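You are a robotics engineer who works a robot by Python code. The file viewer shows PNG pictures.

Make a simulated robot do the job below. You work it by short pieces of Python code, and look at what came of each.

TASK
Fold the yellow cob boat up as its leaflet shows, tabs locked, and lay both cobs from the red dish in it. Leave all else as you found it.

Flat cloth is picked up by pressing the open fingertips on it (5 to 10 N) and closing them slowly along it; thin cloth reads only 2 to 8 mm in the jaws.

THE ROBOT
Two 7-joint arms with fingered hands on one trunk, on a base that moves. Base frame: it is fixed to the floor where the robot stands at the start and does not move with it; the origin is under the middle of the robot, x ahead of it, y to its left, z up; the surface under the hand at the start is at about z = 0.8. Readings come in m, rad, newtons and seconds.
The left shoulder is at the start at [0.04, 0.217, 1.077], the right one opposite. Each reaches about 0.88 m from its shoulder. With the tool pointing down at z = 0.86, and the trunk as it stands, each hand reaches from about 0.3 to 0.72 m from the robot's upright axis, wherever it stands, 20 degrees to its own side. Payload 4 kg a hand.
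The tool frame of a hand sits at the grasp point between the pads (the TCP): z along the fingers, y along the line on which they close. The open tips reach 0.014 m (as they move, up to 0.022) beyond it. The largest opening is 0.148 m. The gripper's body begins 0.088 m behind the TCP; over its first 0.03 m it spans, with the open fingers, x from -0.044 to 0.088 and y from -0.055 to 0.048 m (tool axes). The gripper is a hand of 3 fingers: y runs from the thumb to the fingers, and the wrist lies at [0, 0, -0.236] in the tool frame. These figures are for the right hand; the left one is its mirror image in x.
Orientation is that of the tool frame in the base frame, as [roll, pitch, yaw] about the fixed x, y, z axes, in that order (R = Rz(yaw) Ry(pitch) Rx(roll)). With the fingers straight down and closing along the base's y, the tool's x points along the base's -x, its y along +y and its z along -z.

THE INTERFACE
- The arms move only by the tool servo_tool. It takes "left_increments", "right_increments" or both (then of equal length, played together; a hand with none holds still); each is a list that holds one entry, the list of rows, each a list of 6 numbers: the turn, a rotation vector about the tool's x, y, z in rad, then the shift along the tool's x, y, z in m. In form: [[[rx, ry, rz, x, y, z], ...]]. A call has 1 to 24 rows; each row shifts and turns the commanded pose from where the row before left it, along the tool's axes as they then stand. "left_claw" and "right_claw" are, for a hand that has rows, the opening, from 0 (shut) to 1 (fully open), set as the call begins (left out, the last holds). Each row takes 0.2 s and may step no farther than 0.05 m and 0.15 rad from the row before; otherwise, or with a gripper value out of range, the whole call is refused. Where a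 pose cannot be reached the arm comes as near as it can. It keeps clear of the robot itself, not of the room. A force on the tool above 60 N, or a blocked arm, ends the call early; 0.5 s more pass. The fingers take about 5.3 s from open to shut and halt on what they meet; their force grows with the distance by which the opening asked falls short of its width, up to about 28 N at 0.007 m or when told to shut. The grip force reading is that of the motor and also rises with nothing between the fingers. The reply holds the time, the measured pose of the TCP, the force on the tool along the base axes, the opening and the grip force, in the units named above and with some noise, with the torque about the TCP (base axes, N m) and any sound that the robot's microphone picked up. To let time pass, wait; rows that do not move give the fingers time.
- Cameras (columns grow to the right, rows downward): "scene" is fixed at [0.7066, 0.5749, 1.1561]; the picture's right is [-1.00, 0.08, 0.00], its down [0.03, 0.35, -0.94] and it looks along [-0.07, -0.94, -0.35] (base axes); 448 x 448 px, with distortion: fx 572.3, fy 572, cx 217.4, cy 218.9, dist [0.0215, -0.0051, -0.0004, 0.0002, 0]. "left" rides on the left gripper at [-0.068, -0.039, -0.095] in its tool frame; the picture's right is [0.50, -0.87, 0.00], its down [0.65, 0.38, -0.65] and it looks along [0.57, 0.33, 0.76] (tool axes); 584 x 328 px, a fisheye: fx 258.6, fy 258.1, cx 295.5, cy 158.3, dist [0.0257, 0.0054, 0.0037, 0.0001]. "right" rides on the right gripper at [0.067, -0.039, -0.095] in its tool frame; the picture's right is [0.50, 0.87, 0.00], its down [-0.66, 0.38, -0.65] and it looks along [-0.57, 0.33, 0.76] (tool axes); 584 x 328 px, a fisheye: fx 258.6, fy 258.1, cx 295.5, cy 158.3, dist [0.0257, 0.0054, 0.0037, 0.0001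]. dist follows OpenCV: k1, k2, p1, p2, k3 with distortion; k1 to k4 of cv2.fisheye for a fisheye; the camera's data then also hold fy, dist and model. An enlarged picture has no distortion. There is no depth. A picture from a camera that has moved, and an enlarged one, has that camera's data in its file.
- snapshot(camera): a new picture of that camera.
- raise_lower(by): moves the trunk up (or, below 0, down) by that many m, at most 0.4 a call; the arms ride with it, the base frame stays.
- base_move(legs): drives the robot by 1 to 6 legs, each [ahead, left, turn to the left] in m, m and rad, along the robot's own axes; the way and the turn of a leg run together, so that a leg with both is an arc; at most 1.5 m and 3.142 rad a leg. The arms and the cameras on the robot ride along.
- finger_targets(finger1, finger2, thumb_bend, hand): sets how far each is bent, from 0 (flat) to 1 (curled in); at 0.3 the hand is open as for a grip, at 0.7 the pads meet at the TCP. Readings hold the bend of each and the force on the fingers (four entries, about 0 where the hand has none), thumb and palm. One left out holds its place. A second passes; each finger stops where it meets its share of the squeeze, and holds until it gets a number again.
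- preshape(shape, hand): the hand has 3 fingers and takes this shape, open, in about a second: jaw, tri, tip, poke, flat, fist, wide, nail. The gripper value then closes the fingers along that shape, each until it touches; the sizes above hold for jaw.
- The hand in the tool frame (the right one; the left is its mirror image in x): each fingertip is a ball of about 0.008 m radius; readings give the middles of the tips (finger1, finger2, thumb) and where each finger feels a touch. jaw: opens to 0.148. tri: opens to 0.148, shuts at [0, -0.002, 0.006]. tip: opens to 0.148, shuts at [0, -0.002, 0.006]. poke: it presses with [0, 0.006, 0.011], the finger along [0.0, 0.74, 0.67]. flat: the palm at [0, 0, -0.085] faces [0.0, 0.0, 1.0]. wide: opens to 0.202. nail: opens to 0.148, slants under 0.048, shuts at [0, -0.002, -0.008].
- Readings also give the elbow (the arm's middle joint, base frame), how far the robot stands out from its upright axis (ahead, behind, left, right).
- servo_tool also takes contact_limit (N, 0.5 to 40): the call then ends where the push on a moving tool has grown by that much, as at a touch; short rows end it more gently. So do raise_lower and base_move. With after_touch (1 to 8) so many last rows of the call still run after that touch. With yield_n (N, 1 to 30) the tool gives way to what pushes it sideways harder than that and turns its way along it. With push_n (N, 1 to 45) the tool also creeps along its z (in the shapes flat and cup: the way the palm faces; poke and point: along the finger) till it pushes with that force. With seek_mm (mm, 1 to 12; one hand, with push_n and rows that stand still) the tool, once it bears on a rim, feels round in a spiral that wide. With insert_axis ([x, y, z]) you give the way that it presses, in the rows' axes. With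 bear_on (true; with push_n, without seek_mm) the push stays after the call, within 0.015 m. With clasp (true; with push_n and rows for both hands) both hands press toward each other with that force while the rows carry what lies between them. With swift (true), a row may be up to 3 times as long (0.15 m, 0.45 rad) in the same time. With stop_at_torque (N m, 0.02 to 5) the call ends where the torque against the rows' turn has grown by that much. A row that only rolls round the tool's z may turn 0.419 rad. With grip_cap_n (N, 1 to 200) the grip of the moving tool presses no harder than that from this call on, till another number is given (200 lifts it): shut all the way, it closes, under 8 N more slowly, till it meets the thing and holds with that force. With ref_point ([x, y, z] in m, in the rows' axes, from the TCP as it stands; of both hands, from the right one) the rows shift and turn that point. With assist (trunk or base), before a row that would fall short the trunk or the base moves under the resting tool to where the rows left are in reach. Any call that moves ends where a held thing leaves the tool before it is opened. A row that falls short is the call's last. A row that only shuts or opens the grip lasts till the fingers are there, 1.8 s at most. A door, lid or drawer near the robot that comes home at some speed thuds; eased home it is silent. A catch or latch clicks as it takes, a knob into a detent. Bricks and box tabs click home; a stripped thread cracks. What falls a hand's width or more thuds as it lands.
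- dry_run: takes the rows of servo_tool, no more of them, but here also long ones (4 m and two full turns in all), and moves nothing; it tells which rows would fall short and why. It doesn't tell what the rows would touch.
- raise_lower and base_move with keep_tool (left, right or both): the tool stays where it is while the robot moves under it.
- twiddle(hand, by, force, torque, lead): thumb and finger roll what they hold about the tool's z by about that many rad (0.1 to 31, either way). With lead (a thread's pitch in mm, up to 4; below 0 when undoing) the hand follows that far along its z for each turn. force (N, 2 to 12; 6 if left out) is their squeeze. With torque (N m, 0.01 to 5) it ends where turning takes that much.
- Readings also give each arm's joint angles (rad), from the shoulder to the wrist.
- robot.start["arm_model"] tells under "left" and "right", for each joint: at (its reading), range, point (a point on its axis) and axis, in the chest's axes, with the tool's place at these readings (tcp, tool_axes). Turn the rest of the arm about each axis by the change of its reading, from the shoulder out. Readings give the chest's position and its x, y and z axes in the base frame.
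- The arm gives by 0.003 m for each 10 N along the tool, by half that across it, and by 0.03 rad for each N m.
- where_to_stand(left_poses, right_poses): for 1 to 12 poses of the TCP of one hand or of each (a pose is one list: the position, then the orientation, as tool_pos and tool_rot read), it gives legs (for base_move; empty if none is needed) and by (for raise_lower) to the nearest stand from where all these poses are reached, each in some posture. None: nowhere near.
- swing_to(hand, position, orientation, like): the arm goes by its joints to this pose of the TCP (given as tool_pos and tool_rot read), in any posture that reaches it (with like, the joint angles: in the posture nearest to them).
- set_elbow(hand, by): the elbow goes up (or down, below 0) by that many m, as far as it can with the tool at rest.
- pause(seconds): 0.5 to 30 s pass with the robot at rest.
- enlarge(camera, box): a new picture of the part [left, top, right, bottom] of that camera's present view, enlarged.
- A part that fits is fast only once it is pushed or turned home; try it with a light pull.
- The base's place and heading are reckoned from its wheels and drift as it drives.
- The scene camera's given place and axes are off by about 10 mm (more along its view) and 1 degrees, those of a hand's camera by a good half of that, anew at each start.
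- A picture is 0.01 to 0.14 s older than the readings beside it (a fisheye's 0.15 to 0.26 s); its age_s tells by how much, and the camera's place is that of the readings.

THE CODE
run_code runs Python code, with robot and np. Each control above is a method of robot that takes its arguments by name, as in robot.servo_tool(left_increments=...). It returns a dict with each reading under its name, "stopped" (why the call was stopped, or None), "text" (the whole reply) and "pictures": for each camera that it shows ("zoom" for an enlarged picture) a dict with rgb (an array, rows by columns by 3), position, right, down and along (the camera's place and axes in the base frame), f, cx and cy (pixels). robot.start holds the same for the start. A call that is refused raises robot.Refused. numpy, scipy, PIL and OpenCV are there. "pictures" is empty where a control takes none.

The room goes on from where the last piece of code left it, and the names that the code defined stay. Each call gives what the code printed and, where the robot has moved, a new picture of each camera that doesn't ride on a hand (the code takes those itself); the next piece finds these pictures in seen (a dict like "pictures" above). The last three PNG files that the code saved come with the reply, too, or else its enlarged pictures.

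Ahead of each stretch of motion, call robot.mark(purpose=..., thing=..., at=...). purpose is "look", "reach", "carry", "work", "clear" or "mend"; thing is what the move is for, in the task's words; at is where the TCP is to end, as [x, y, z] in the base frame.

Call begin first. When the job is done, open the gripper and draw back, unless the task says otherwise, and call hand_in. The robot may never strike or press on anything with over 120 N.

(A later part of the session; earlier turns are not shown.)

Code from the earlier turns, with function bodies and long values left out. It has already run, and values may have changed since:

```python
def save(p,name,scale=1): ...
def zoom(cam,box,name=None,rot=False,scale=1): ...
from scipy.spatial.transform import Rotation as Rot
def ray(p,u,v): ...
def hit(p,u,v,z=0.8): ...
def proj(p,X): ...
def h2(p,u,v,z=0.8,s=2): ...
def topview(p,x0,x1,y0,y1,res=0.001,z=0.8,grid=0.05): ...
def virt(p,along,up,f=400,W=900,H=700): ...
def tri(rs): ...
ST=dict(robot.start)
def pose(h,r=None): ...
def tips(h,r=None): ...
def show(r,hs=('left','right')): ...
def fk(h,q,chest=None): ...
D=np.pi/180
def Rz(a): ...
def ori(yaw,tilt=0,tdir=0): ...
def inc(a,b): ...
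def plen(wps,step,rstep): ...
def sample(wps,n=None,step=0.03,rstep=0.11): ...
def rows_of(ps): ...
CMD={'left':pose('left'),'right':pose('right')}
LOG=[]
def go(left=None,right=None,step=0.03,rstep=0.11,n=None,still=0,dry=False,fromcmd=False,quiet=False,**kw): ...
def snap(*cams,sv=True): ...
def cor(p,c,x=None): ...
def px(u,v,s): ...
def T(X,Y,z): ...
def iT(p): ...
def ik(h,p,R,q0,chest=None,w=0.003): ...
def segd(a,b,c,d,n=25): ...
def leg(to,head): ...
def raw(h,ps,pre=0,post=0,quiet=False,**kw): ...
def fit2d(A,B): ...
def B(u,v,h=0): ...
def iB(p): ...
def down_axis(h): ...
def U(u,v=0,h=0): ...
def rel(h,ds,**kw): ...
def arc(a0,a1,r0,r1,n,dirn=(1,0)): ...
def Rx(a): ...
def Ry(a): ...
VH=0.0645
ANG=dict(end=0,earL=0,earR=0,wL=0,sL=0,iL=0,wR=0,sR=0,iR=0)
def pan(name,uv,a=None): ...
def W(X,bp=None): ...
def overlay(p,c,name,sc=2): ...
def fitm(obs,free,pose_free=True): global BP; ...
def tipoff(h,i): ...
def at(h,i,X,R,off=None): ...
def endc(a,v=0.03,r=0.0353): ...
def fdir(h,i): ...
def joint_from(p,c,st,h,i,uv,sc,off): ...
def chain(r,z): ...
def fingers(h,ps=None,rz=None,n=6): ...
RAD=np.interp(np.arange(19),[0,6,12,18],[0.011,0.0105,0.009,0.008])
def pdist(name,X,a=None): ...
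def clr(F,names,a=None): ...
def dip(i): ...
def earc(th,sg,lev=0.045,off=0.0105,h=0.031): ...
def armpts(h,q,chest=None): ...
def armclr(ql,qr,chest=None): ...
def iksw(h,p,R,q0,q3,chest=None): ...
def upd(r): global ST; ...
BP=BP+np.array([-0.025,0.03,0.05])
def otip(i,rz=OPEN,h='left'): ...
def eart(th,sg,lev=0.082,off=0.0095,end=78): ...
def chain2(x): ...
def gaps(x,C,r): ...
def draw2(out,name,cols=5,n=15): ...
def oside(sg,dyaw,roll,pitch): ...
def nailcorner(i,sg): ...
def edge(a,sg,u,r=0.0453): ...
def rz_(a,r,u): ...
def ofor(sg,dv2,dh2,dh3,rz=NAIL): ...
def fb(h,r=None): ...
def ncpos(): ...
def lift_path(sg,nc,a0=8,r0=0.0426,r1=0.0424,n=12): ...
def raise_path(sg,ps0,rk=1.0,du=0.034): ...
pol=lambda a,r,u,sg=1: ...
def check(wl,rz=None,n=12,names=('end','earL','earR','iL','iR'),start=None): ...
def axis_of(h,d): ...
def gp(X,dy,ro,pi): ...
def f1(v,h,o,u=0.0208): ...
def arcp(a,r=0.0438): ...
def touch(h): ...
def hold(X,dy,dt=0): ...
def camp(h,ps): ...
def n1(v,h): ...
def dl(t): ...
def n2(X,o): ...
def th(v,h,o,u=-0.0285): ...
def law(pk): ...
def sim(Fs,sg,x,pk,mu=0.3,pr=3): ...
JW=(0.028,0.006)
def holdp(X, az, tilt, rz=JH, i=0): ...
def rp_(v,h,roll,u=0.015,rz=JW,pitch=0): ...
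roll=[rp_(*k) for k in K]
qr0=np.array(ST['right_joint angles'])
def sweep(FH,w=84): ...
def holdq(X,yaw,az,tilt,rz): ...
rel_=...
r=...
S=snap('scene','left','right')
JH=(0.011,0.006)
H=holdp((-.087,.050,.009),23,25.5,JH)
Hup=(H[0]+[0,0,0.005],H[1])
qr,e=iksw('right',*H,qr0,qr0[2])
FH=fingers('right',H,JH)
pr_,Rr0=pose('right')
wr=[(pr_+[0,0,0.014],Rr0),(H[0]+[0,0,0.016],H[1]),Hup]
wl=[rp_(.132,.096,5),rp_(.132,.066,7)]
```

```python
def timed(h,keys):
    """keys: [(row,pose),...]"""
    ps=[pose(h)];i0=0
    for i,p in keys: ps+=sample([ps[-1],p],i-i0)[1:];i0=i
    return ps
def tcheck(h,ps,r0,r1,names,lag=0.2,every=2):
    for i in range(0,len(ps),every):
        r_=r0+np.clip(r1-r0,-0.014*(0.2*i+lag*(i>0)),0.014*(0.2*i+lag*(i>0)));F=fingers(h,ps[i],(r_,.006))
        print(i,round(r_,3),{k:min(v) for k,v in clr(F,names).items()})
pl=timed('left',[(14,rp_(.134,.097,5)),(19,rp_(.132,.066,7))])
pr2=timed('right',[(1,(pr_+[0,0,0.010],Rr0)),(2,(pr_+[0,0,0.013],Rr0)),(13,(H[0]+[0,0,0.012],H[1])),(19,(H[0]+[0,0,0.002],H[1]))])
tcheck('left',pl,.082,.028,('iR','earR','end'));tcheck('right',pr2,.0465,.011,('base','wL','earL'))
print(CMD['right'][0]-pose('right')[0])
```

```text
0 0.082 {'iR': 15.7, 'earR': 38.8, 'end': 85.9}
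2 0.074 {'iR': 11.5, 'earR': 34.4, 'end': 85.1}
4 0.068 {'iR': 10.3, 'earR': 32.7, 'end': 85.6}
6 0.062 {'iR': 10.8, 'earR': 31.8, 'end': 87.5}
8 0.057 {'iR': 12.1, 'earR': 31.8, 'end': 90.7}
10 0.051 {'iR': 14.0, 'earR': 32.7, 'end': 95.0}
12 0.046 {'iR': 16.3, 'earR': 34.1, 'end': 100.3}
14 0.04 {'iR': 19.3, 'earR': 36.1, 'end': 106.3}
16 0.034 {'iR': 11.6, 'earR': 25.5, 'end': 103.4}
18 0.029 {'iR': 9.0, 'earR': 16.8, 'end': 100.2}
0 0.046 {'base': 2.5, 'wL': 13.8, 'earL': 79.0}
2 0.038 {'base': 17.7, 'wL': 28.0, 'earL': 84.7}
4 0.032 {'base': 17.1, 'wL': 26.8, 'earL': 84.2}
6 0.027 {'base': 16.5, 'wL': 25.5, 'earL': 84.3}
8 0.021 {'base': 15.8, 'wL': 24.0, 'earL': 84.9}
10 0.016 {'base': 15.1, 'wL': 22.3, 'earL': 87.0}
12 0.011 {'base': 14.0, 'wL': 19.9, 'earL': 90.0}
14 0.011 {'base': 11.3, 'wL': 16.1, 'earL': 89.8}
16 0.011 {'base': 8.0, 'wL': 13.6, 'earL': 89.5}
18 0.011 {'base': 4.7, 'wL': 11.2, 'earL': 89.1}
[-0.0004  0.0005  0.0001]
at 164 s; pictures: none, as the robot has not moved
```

```python
def both(pl,pr,**kw):
    r=upd(robot.servo_tool(left_increments=[rows_of(pl)],right_increments=[rows_of(pr)],**kw)); LOG.append({k:v for k,v in r.items() if k!='pictures'})
    CMD['left']=pose('left');CMD['right']=pose('right');show(r);return r
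pr2=timed('right',[(1,(pr_+[0,0,0.014],Rr0)),(2,(pr_+[0,0,0.018],Rr0)),(13,(H[0]+[0,0,0.017],H[1])),(19,(H[0]+[0,0,0.008],H[1]))])
robot.mark(purpose='reach',thing='right inner flap of the yellow cob boat',at=[float(x) for x in pl[-1][0]])
r=both(pl,pr2,left_claw=0.27,right_claw=0.04)
print(iB(tips('left')).round(4),iB(tips('right')).round(4),fb('left'),fb('right'),touch('left'),touch('right'))
print(pose('right')[0]-pr2[-1][0],Rot.from_matrix(pose('right')[1]@H[1].T).as_rotvec())
S=snap('scene','left','right')
```

```text
t 169.2 stopped: None
left pos [0.6045, -0.0009, 0.8728] rot [3.014, 0.002, -3.022] F [0.0, -0.4, -0.4] w 0.04 gf 0.0 ff [0.0, 0.1, 0.0, 0.0, 0.0, 0.1] bend [0.59, 0.59, 0.6]
  tips(tool) [[-0.0238, 0.0133, 0.0062], [0.0238, 0.0139, 0.0053], [0.0002, -0.0285, 0.0065]] elbow [0.4703, 0.2105, 1.1359] q [1.772, 0.436, -1.869, 1.169, -1.974, 1.908, -0.901]
right pos [0.49, 0.1739, 0.8194] rot [2.911, 0.386, 3.089] F [-2.8, -3.2, 10.8] w 0.0052 gf 0.2 ff [1.3, 0.0, 0.1, 0.0, 9.8, 0.0] bend [0.69, 0.69, 0.69]
  tips(tool) [[0.0089, 0.0054, 0.0052], [-0.009, 0.0053, 0.0057], [-0.0004, -0.0087, 0.0051]] elbow [0.276, -0.1271, 1.03] q [1.424, -0.403, -1.555, 1.299, -2.471, 1.518, 2.403]
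  * right_touch [[0.0094, 0.0005, 0.0147], None, [0.005, -0.0099, 0.0145]]
  * left joints allow a turn about the tool's z of [2.094, -4.189]
  * right joints allow a turn about the tool's z of [0.698, -5.585]
[[ 0.0381 -0.1313  0.0672]
 [-0.0095 -0.131   0.0681]
 [ 0.0143 -0.1728  0.0615]] [[-0.0848  0.049   0.0113]
 [-0.0683  0.0462  0.0176]
 [-0.0774  0.0338  0.0119]] [-0.0463 -0.3973 -0.4   ] [-3.1515 -2.8545 10.8   ] [] [array([-0.0818,  0.0458,  0.0015]), None, array([-0.0787,  0.035 ,  0.0011])]
[ 0.002  -0.0004 -0.0066] [-0.0035 -0.0038 -0.0023]
snap 47
at 169 s; pictures: scene, scene.png, left.png, right.png
```

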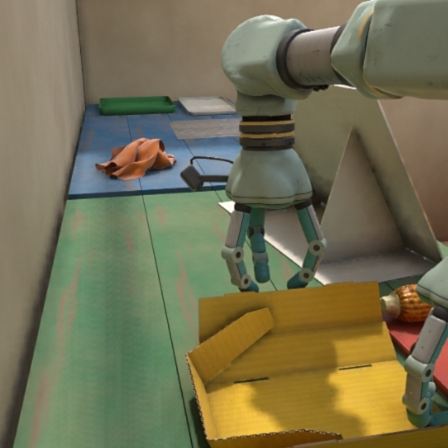

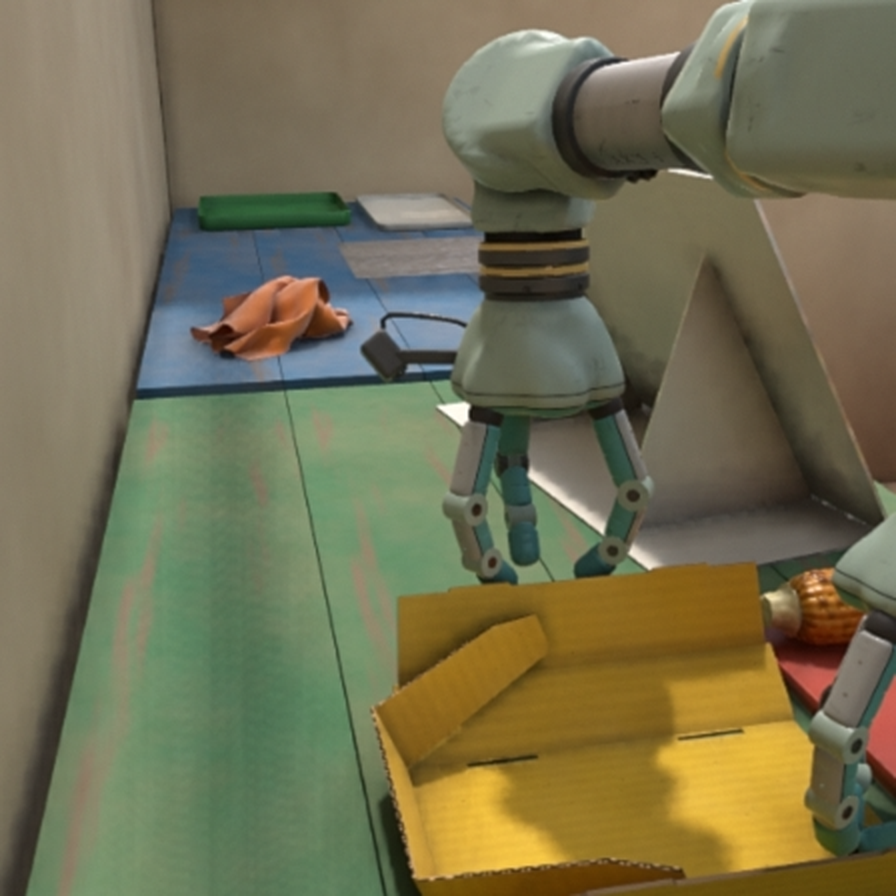

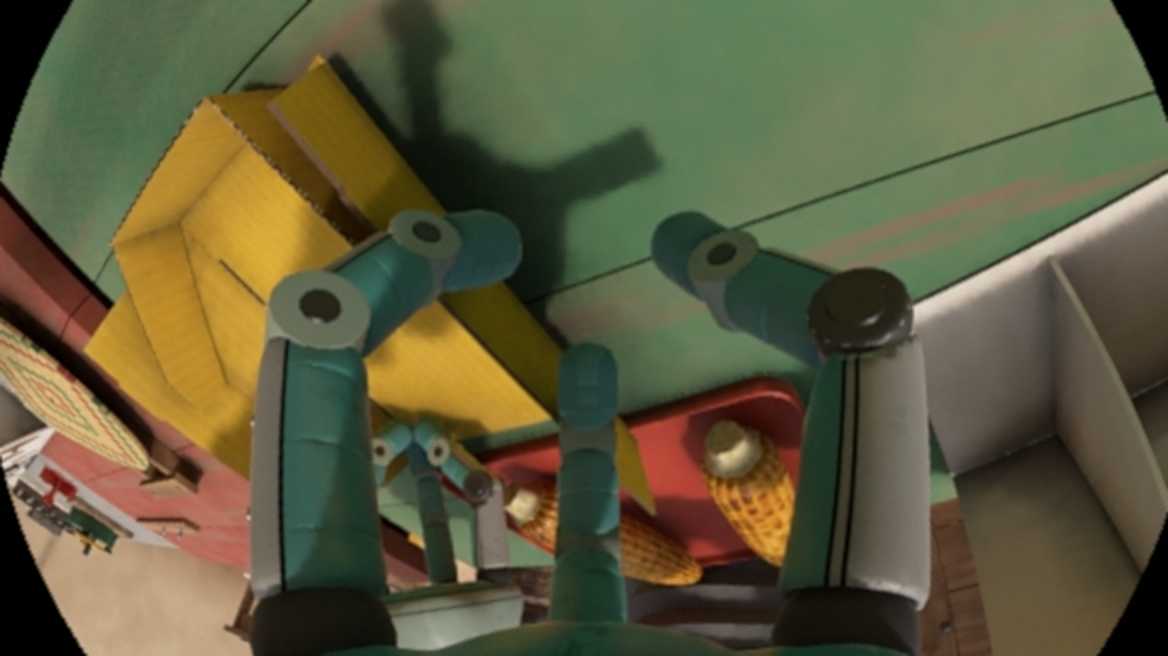

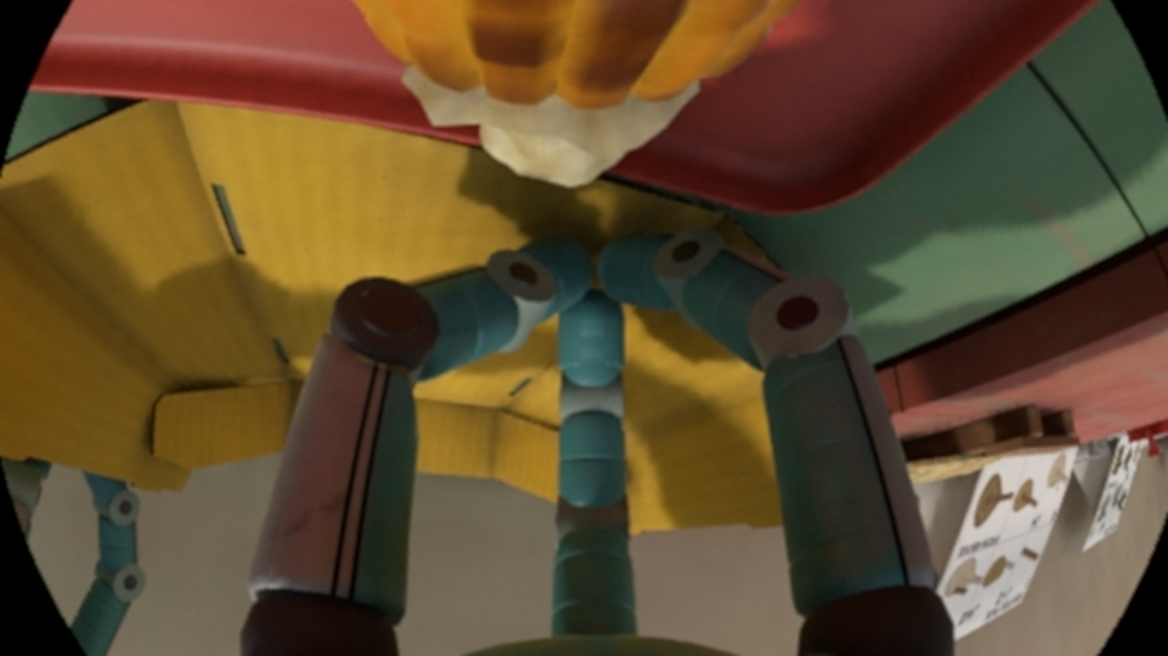

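```python
robot.mark(purpose='work',thing='base of the yellow cob boat',at=[float(x) for x in pose('right')[0]])
raw('right',None,pre=3,push_n=17,insert_axis=down_axis('right'),bear_on=True,quiet=True);print(fb('right'),touch('right'))
K=[(.122,.062,8),(.108,.064,10),(.094,.068,12),(.080,.071,15),(.066,.0705,18),(.053,.066,21),(.043,.059,22),(.0375,.052,21),(.0355,.046,19)]
roll=[rp_(*k) for k in K]
robot.mark(purpose='work',thing='right inner flap of the yellow cob boat',at=[float(x) for x in roll[-1][0]])
r=raw('left',[pose('left')]+roll)
print(iB(tips('left')).round(4),fb('left'),fb('right'),touch('left'),touch('right'))
S=snap('scene','left','right')
```

```text
[-1.7315 -1.6406 15.    ] [array([-0.0838,  0.0453,  0.0013]), None, array([-0.0812,  0.0333,  0.0016])]
t 172.8 stopped: None
left pos [0.5944, 0.0872, 0.8601] rot [2.812, 0.005, -3.031] F [0.4, -9.7, 24.2] w 0.0408 gf 0.0 ff [10.5, 15.5, 0.1, 0.1, 0.0, 0.1] bend [0.6, 0.61, 0.6]
  tips(tool) [[-0.0253, 0.0121, 0.005], [0.0239, 0.0109, 0.0041], [0.0002, -0.0285, 0.0065]] elbow [0.466, 0.2504, 1.1448] q [1.822, 0.532, -2.028, 1.318, -2.03, 1.998, -0.944]
  * left_touch [[-0.0263, 0.0068, 0.0138], [0.0245, 0.0057, 0.0135], None]
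  * right_still pressing with 17
  * right_touch [[0.0114, 0.0008, 0.0148], None, [0.0051, -0.0121, 0.0146]]
  * left joints allow a turn about the tool's z of [2.094, -4.363]
[[ 0.0399 -0.0438  0.0582]
 [-0.0093 -0.0449  0.0584]
 [ 0.0142 -0.0816  0.0435]] [-0.7252 -9.6811 24.2   ] [ 0.7676  3.1322 15.8   ] [array([ 0.0409, -0.046 ,  0.0482]), array([-0.0099, -0.0468,  0.0478]), None] [array([-0.0851,  0.0477,  0.002 ]), None, array([-0.0805,  0.0341,  0.0019])]
snap 48
at 173 s; pictures: scene, scene.png, left.png, right.png
```

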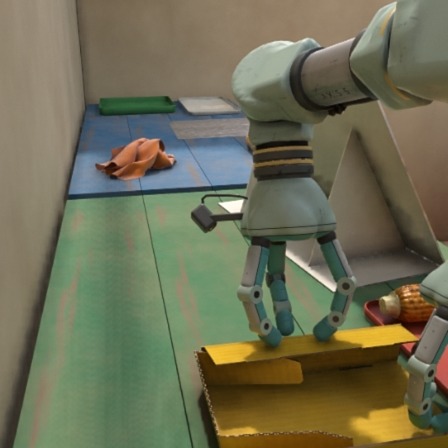

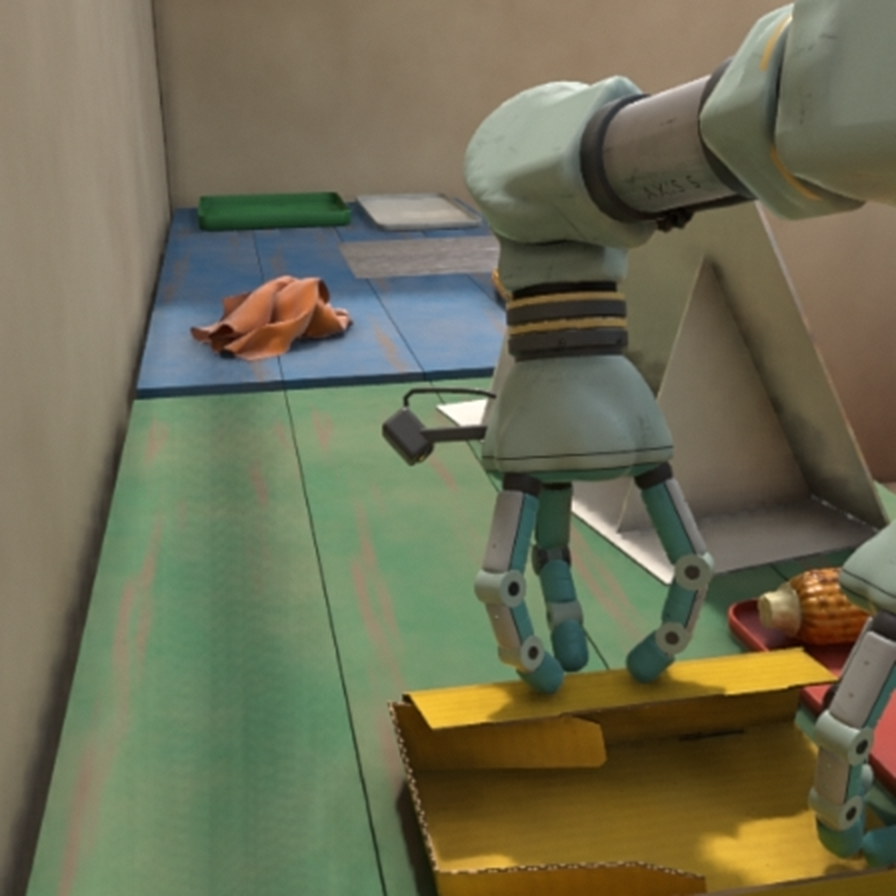

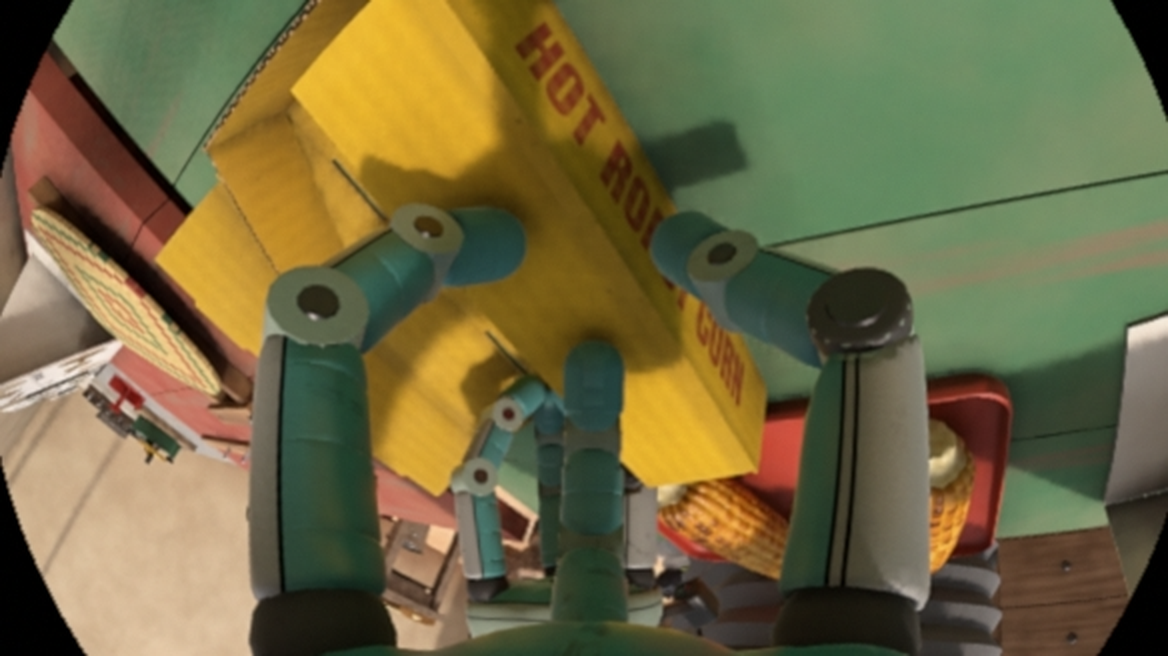

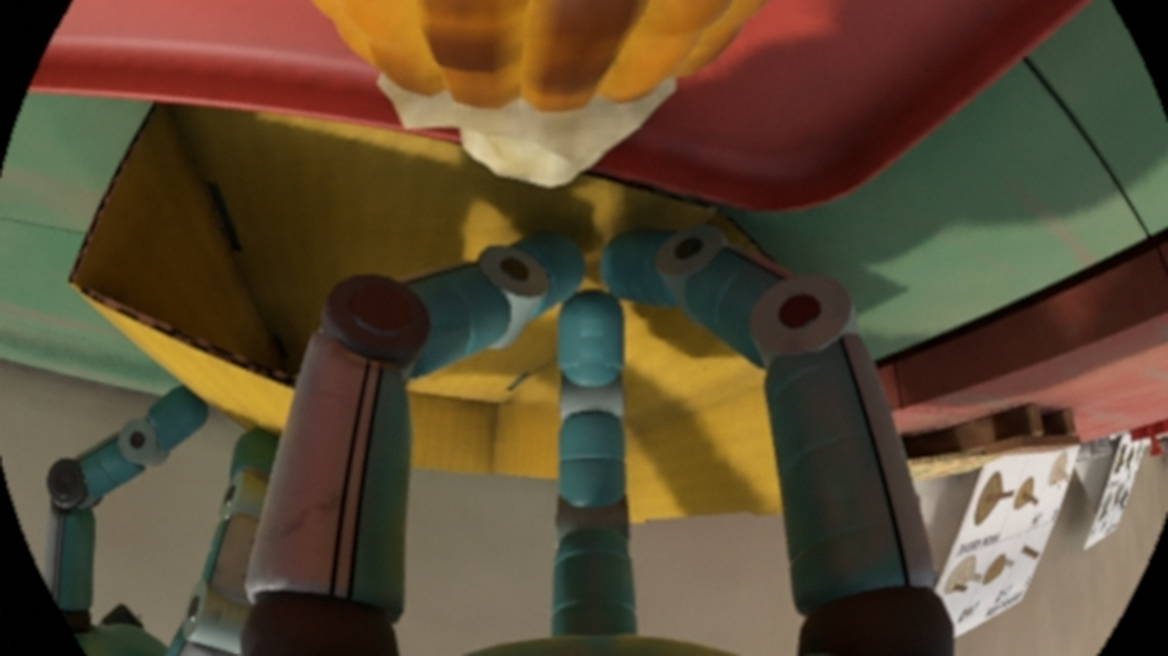

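```python
Za=zoom('scene',[185,325,265,405],'za.png',scale=2);Zb=zoom('scene',[240,320,330,410],'zb.png',scale=2);Zc=zoom('right',[20,40,220,240],'zc.png',scale=1.5)
```

```text
at 173 s; pictures: za.png, zb.png, zc.png
```

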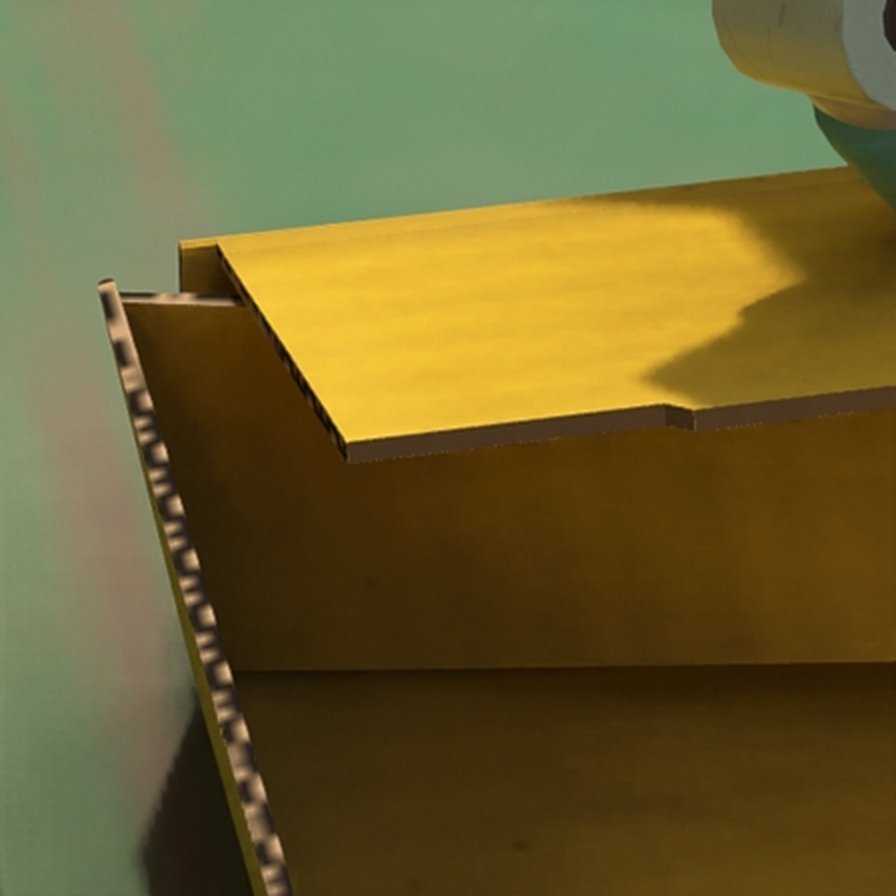

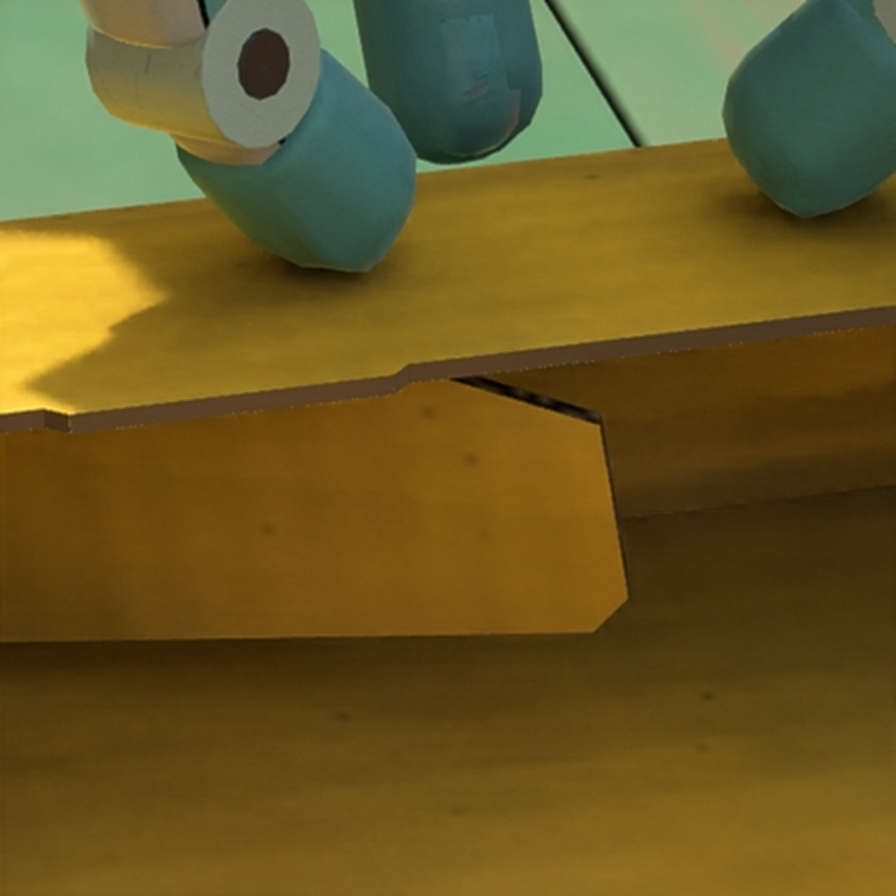

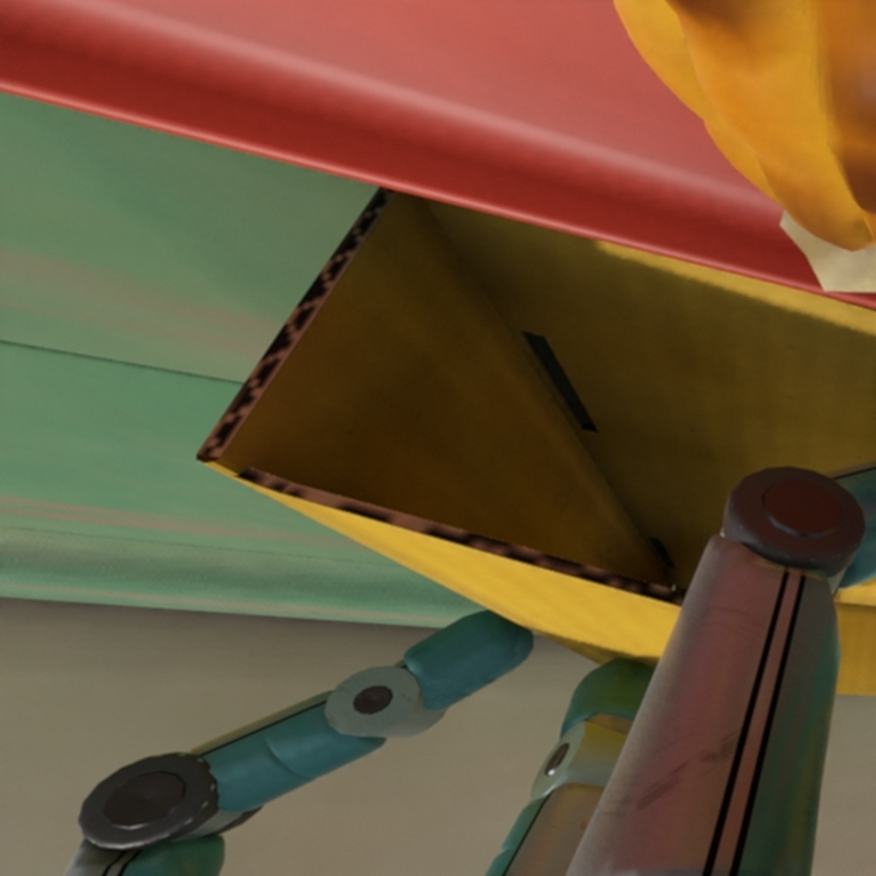

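```python
ANG.update(wR=80,sR=60,iR=30,end=80,earR=105)
fitm([('right',Zc,1.5,(205,458),'wR',[(-.1065,-.1075)]),('right',Zc,1.5,(533,333),'base',[(-.075,-.0593)]),('right',Zc,1.5,(590,430),'base',[(-.0383,-.0593)]),('scene',Za,2,(349,461),'iR',[(.1005,-.1555)]),('scene',Za,2,(180,250),'wR',[(.1065,-.1075)]),('scene',Za,2,(112,281),'end',[(.1495,-.0618)]),('scene',Zb,2,(602,424),'earR',[(.1322,-.1635)]),('scene',Zb,2,(627,598),'earR',[(.112,-.1635)]),('scene',Zb,2,(593,633),'earR',[(.1083,-.1596)]),('scene',Za,2,(400,670),'earR',[(.1083,-.07),(.1083,-.15)]),('left',S['left'],2,(293,92),'iR',[(.1005,-.1555)]),('left',S['left'],2,(333,161),'base',[(.075,.0593)]),('left',S['left'],2,(207,148),'end',[(.1495,.0618)]),('scene',S['scene'],2,(743,731),'base',[(-.075,-.0593)])],['wR','iR','end','earR'])
for fl in [(.148,-.0618),(.1475,-.072),(.143,-.1387),(.148,-.1387),(.148,-.1635),(.1322,-.1635),(.1083,-.1596)]:
    X=pan('earR',[fl]);print(fl,X.round(4),pdist('iR',X).round(4))
print(pan('iR',[(0,-.113),(0,-.1555)]),clr(fingers('right'),['iR']))
overlay(Za,'scene','za.png');overlay(Zb,'scene','zb.png');Zd=zoom('left',[80,0,240,120],'zd.png',scale=1.5)
```

```text
BP [0.584  0.0862 0.8012] 6.77 {'end': 80.6, 'earL': 68.1, 'earR': 113.5, 'wL': 42.3, 'sL': 13, 'iL': 14, 'wR': 91.4, 'sR': 60, 'iR': 20.0} res mm [0.8 1.1 0.6 1.  0.9 0.1 0.6 0.5 0.3 0.6 2.  1.2 3.  0.5]
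(0.148, -0.0618) [[ 0.1133 -0.0618  0.0409]] [0.0107]
(0.1475, -0.072) [[ 0.104  -0.0577  0.042 ]] [0.0037]
(0.143, -0.1387) [[ 0.0429 -0.0312  0.0475]] [0.0022]
(0.148, -0.1387) [[ 0.0437 -0.0312  0.0524]] [0.0012]
(0.148, -0.1635) [[ 0.0212 -0.0213  0.0561]] [0.0033]
(0.1322, -0.1635) [[ 0.0187 -0.0213  0.0406]] [0.0106]
(0.1083, -0.1596) [[ 0.0183 -0.0228  0.0164]] [0.0342]
[[ 0.     -0.0586  0.0456]
 [ 0.     -0.0166  0.052 ]] {'iR': [70.3, 54.7, 2.1]}
at 173 s; pictures: za.png, zb.png, zd.png
```

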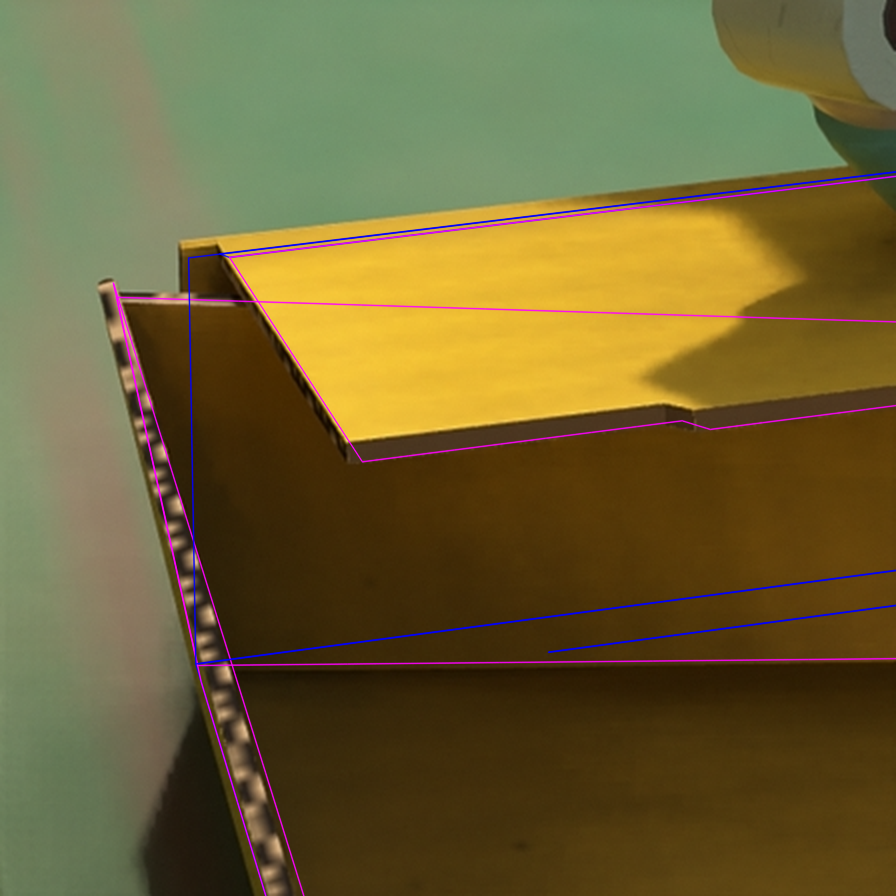

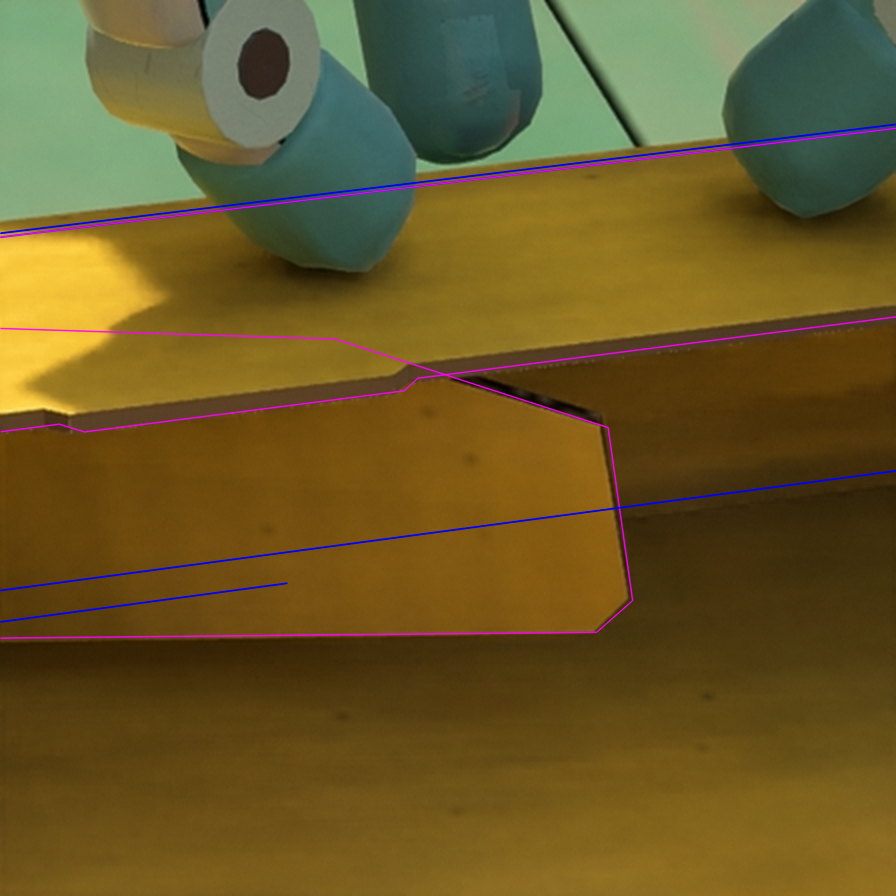

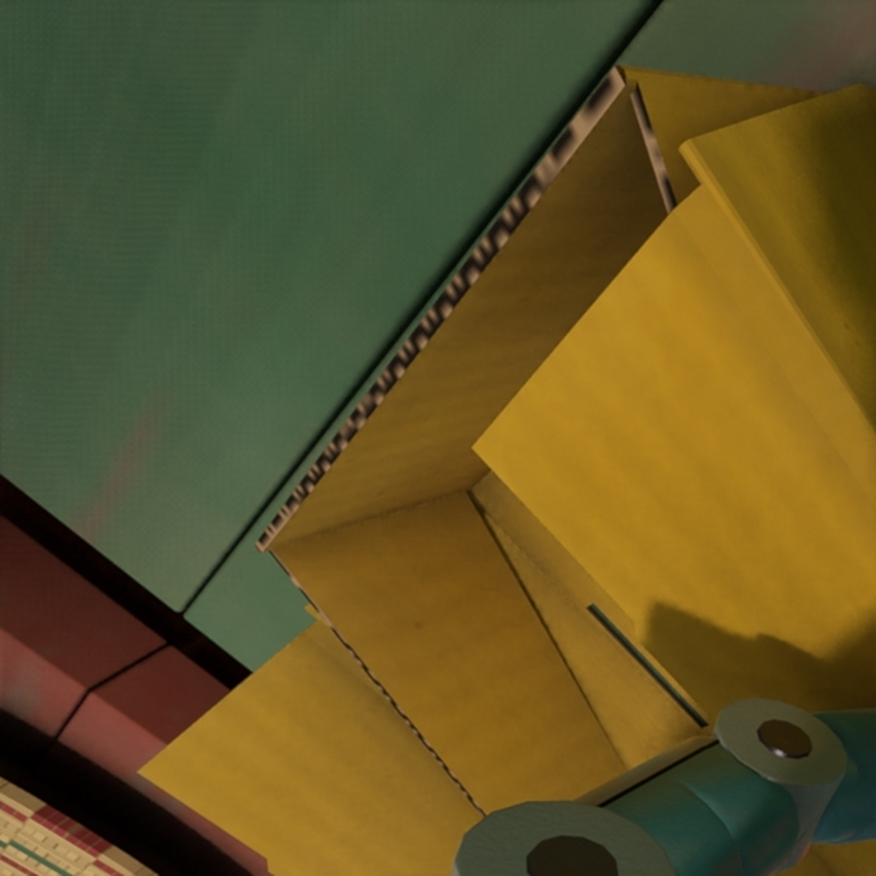

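```python
for L in LOG[-3:]:
    print(L['clock'],L['right_finger forces'],fb('right',L).round(1),(np.array(L['right_wrist_torque'])@Rz(BP[2])).round(2),iB(np.array(L['right_tool_pos'])).round(4),L['right_fingertips'],L['right_bend'])
print((np.array(ST['left_wrist_torque'])@Rz(BP[2])).round(2))
Ze=zoom('scene',[375,310,448,383],'za.png',scale=2);Zf=zoom('left',[280,205,360,285],'zb.png',scale=1.5);Zg=zoom('right',[120,140,230,250],'zc.png',scale=1.5)
```

```text
169.2 [1.3, 0.0, 0.1, 0.0, 9.8, 0.0] [-3.2 -2.8 10.8] [-0.1   0.02 -0.02] [-0.0786  0.0417  0.0182] [[0.0089, 0.0054, 0.0052], [-0.009, 0.0053, 0.0057], [-0.0004, -0.0087, 0.0051]] [0.69, 0.69, 0.69]
170.4 [4.1, 0.1, 0.0, 0.0, 12.1, 0.0] [-1.7 -1.6 15. ] [-0.12  0.02  0.01] [-0.0806  0.0415  0.0182] [[0.0095, 0.0049, 0.0053], [-0.009, 0.0053, 0.0057], [0.0001, -0.0097, 0.0045]] [0.69, 0.69, 0.68]
172.8 [3.5, 0.1, 0.1, 0.1, 29.1, 0.0] [ 0.8  3.1 15.8] [-0.18 -0.27 -0.28] [-0.0804  0.0429  0.0195] [[0.01, 0.0061, 0.0058], [-0.009, 0.0053, 0.0057], [-0.0004, -0.0109, 0.0065]] [0.68, 0.69, 0.68]
[0.17 0.13 0.04]
at 173 s; pictures: za.png, zb.png, zc.png
```

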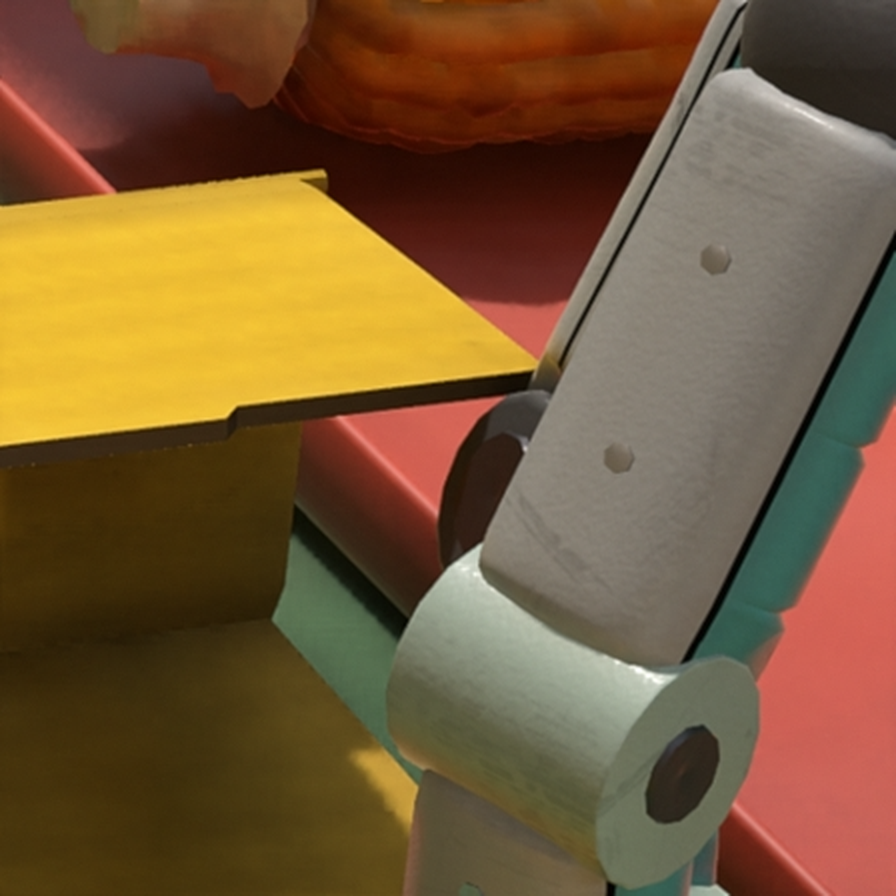

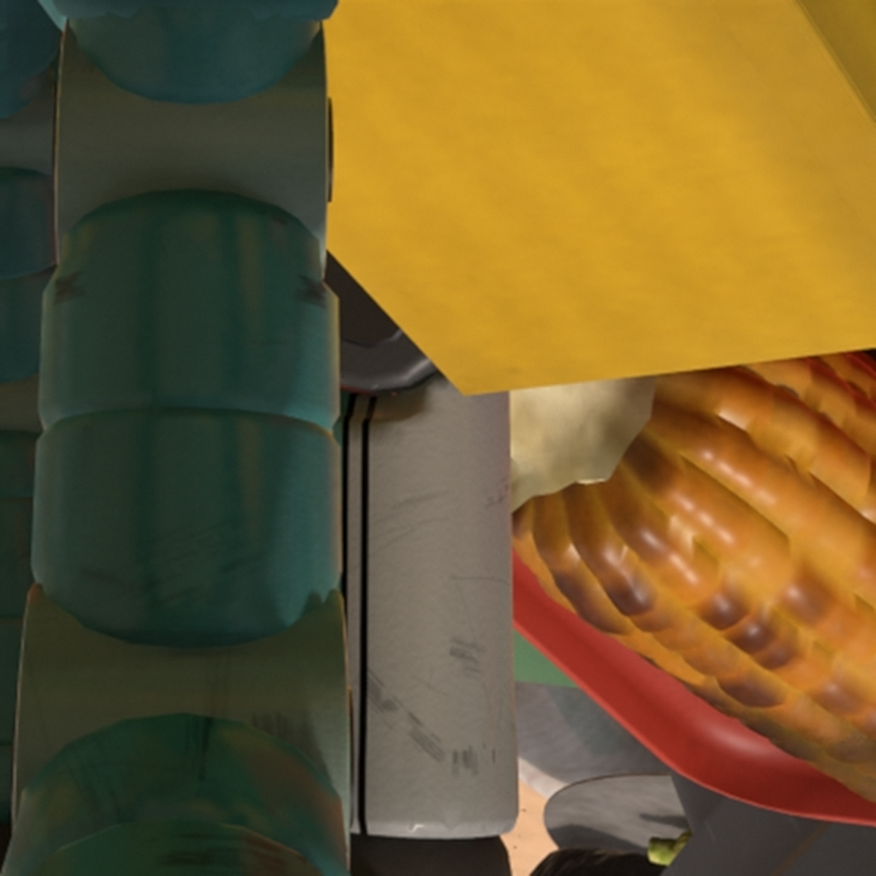

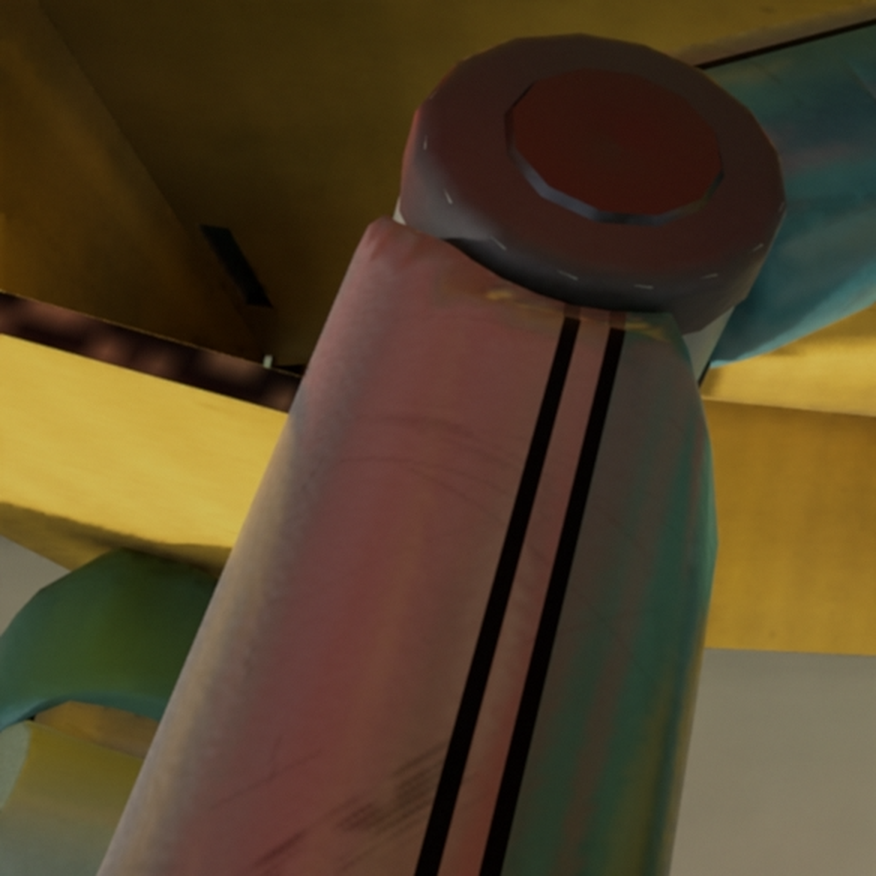

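```python
pr_,Rr0=pose('right');print(fingers('right')[:,[6,12,18]].round(4))
for d in[(-.006,.007,0),(-.008,.005,0),(-.005,.009,0)]:
    go(right=[(pr_+U(*d),Rr0)],dry=True);qr,e=iksw('right',pr_+U(*d),Rr0,ST['right_joint angles'],ST['right_joint angles'][2]);print(e,qr.round(2),clr(fingers('right',(pr_+U(*d),Rr0)),['iR','wL'],dict(ANG,iR=30)))
Zg=zoom('right',[290,60,420,190],'zc.png',scale=1.5)
q=cor(S['right'],'right')
for uv in[(600,175),(700,203),(780,213),(850,200),(930,150)]: print(iB(h2(q,*uv,0.813)).round(3))
```

```text
[[[-0.1282  0.0632  0.0449]
  [-0.1045  0.058   0.0226]
  [-0.0867  0.0512  0.0116]]

 [[-0.0625  0.0511  0.0731]
  [-0.0637  0.0501  0.0401]
  [-0.0694  0.0475  0.019 ]]

 [[-0.1    -0.0031  0.0461]
  [-0.0867  0.0166  0.0232]
  [-0.0786  0.0333  0.0114]]]
every row is in reach
right fingertips at the last pose, as now bent (base frame): [[0.475, 0.187, 0.802], [0.492, 0.185, 0.809], [0.484, 0.17, 0.802]]
0.00355732549399393 [ 1.41 -0.4  -1.56  1.34 -2.5   1.52  2.45] {'iR': [72.8, 61.2, 9.6], 'wL': [4.8, 12.8, 18.7]}
every row is in reach
right fingertips at the last pose, as now bent (base frame): [[0.473, 0.185, 0.802], [0.491, 0.183, 0.809], [0.483, 0.168, 0.802]]
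0.0013614964285989274 [ 1.41 -0.4  -1.56  1.34 -2.51  1.53  2.45] {'iR': [71.0, 59.2, 8.3], 'wL': [6.2, 14.2, 20.5]}
right hand would fall short: row 1 (row 1: joint 2 at its end (1 is at the shoulder); short by 0.004 m and 0.0 rad; no clear posture reaches the last pose from here; it does with the base 0.071 m ahead and 0.071 to the left; it does with the tool turned by [0.157, 0.175, 0.105] rad about the base axes; with assist the robot looks for a place from which the rows are in reach)
right fingertips at the last pose, as now bent (base frame): [[0.475, 0.189, 0.802], [0.493, 0.187, 0.809], [0.485, 0.172, 0.802]]
0.005351566968549724 [ 1.41 -0.4  -1.56  1.34 -2.5   1.51  2.45] {'iR': [74.7, 63.2, 11.3], 'wL': [3.5, 11.5, 16.9]}
[-0.119  0.026  0.012]
[-0.119  0.048  0.012]
[-0.123  0.065  0.012]
[-0.134  0.075  0.012]
[-0.154  0.077  0.012]
at 173 s; pictures: scene, zc.png
```

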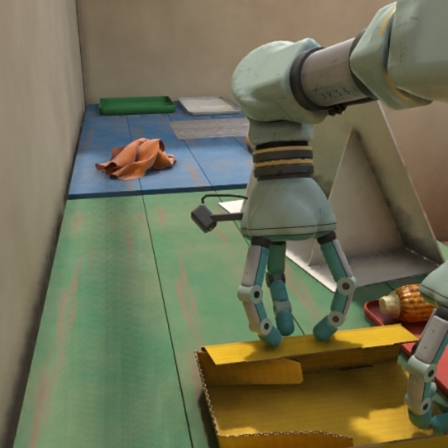

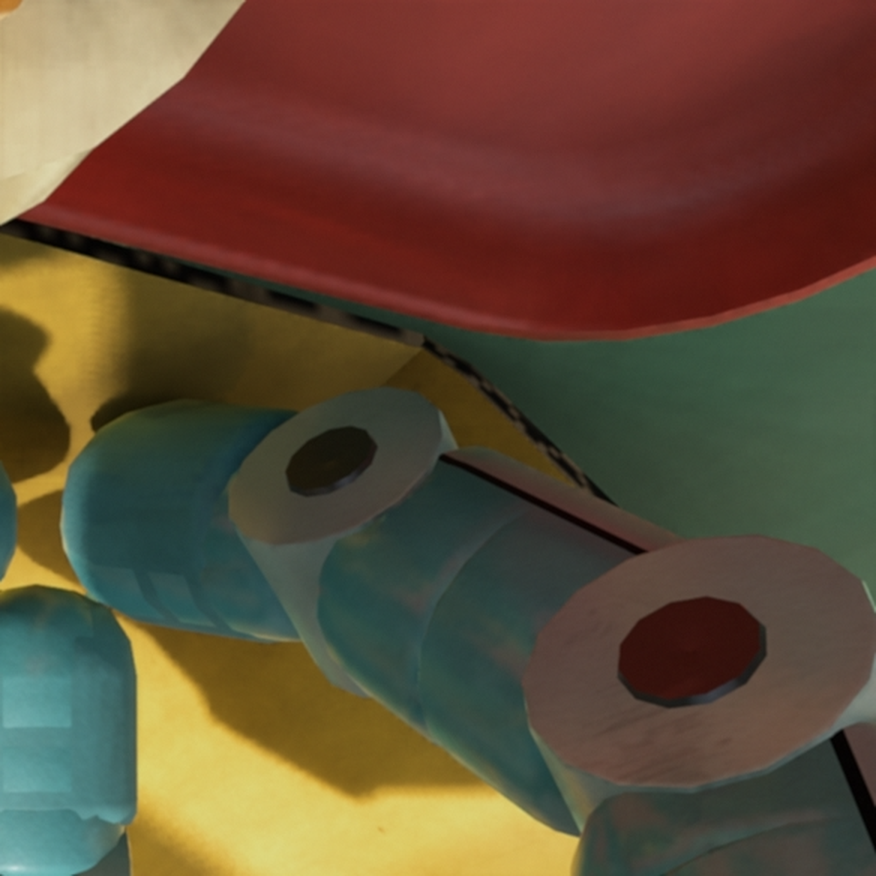

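```python
pl_,Rl0=pose('left');pr_,Rr0=pose('right')
pl=[(pl_+U(*d),Rl0) for d in[(0,0,0),(0,-.006,.007),(0,-.009,.010),(0,-.009,.010),(0,-.009,.010),(0,-.009,.010),(0,-.009,.010)]]
pr2=[(pr_+U(*d),Rr0) for d in[(0,0,0),(0,0,0),(0,0,.005),(-.002,.001,.011),(-.010,.006,.011),(-.010,.006,.005),(-.010,.006,0)]]
robot.mark(purpose='mend',thing='base of the yellow cob boat',at=[float(x) for x in pr2[-1][0]])
r=both(pl,pr2)
print(iB(tips('left')).round(4),iB(tips('right')).round(4),fb('left'),fb('right'),touch('left'),touch('right'))
S=snap('scene','right');Ze=zoom('scene',[375,310,448,383],'za.png',scale=2)
```

```text
t 174.7 stopped: None
left pos [0.5959, 0.0851, 0.8594] rot [2.806, -0.002, -3.027] F [0.0, 0.8, 6.0] w 0.0394 gf 0.1 ff [3.4, 2.4, 0.0, 0.1, 0.0, 0.0] bend [0.59, 0.58, 0.6]
  tips(tool) [[-0.0232, 0.0153, 0.006], [0.024, 0.0169, 0.0062], [0.0002, -0.0285, 0.0065]] elbow [0.4697, 0.2473, 1.1473] q [1.822, 0.52, -2.033, 1.302, -2.025, 2.007, -0.951]
right pos [0.4805, 0.173, 0.8194] rot [2.919, 0.397, 3.089] F [4.9, -6.4, 19.0] w 0.0076 gf 0.1 ff [0.3, 0.0, 0.0, 0.0, 19.7, 0.0] bend [0.68, 0.69, 0.67]
  tips(tool) [[0.01, 0.0061, 0.0058], [-0.009, 0.0053, 0.0057], [0.0001, -0.0122, 0.0054]] elbow [0.2743, -0.1276, 1.0299] q [1.426, -0.4, -1.566, 1.342, -2.496, 1.531, 2.44]
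  * left_touch [[-0.025, 0.0093, 0.0149], [0.0261, 0.0118, 0.0161], None]
  * right_touch [None, None, [0.0045, -0.0131, 0.0152]]
  * left joints allow a turn about the tool's z of [2.094, -4.363]
  * right joints allow a turn about the tool's z of [0.698, -5.585]
[[ 0.0393 -0.0426  0.0575]
 [-0.0079 -0.0409  0.058 ]
 [ 0.0157 -0.0837  0.0427]] [[-0.0944  0.0503  0.0104]
 [-0.0772  0.0466  0.0176]
 [-0.0871  0.0309  0.0108]] [0.0943 0.7944 6.    ] [ 4.1111 -6.9331 19.    ] [array([ 0.0411, -0.0454,  0.0471]), array([-0.01  , -0.0424,  0.0469]), None] [None, None, array([-0.0871,  0.0322,  0.0001])]
snap 49
at 175 s; pictures: scene, scene.png, right.png, za.png
```

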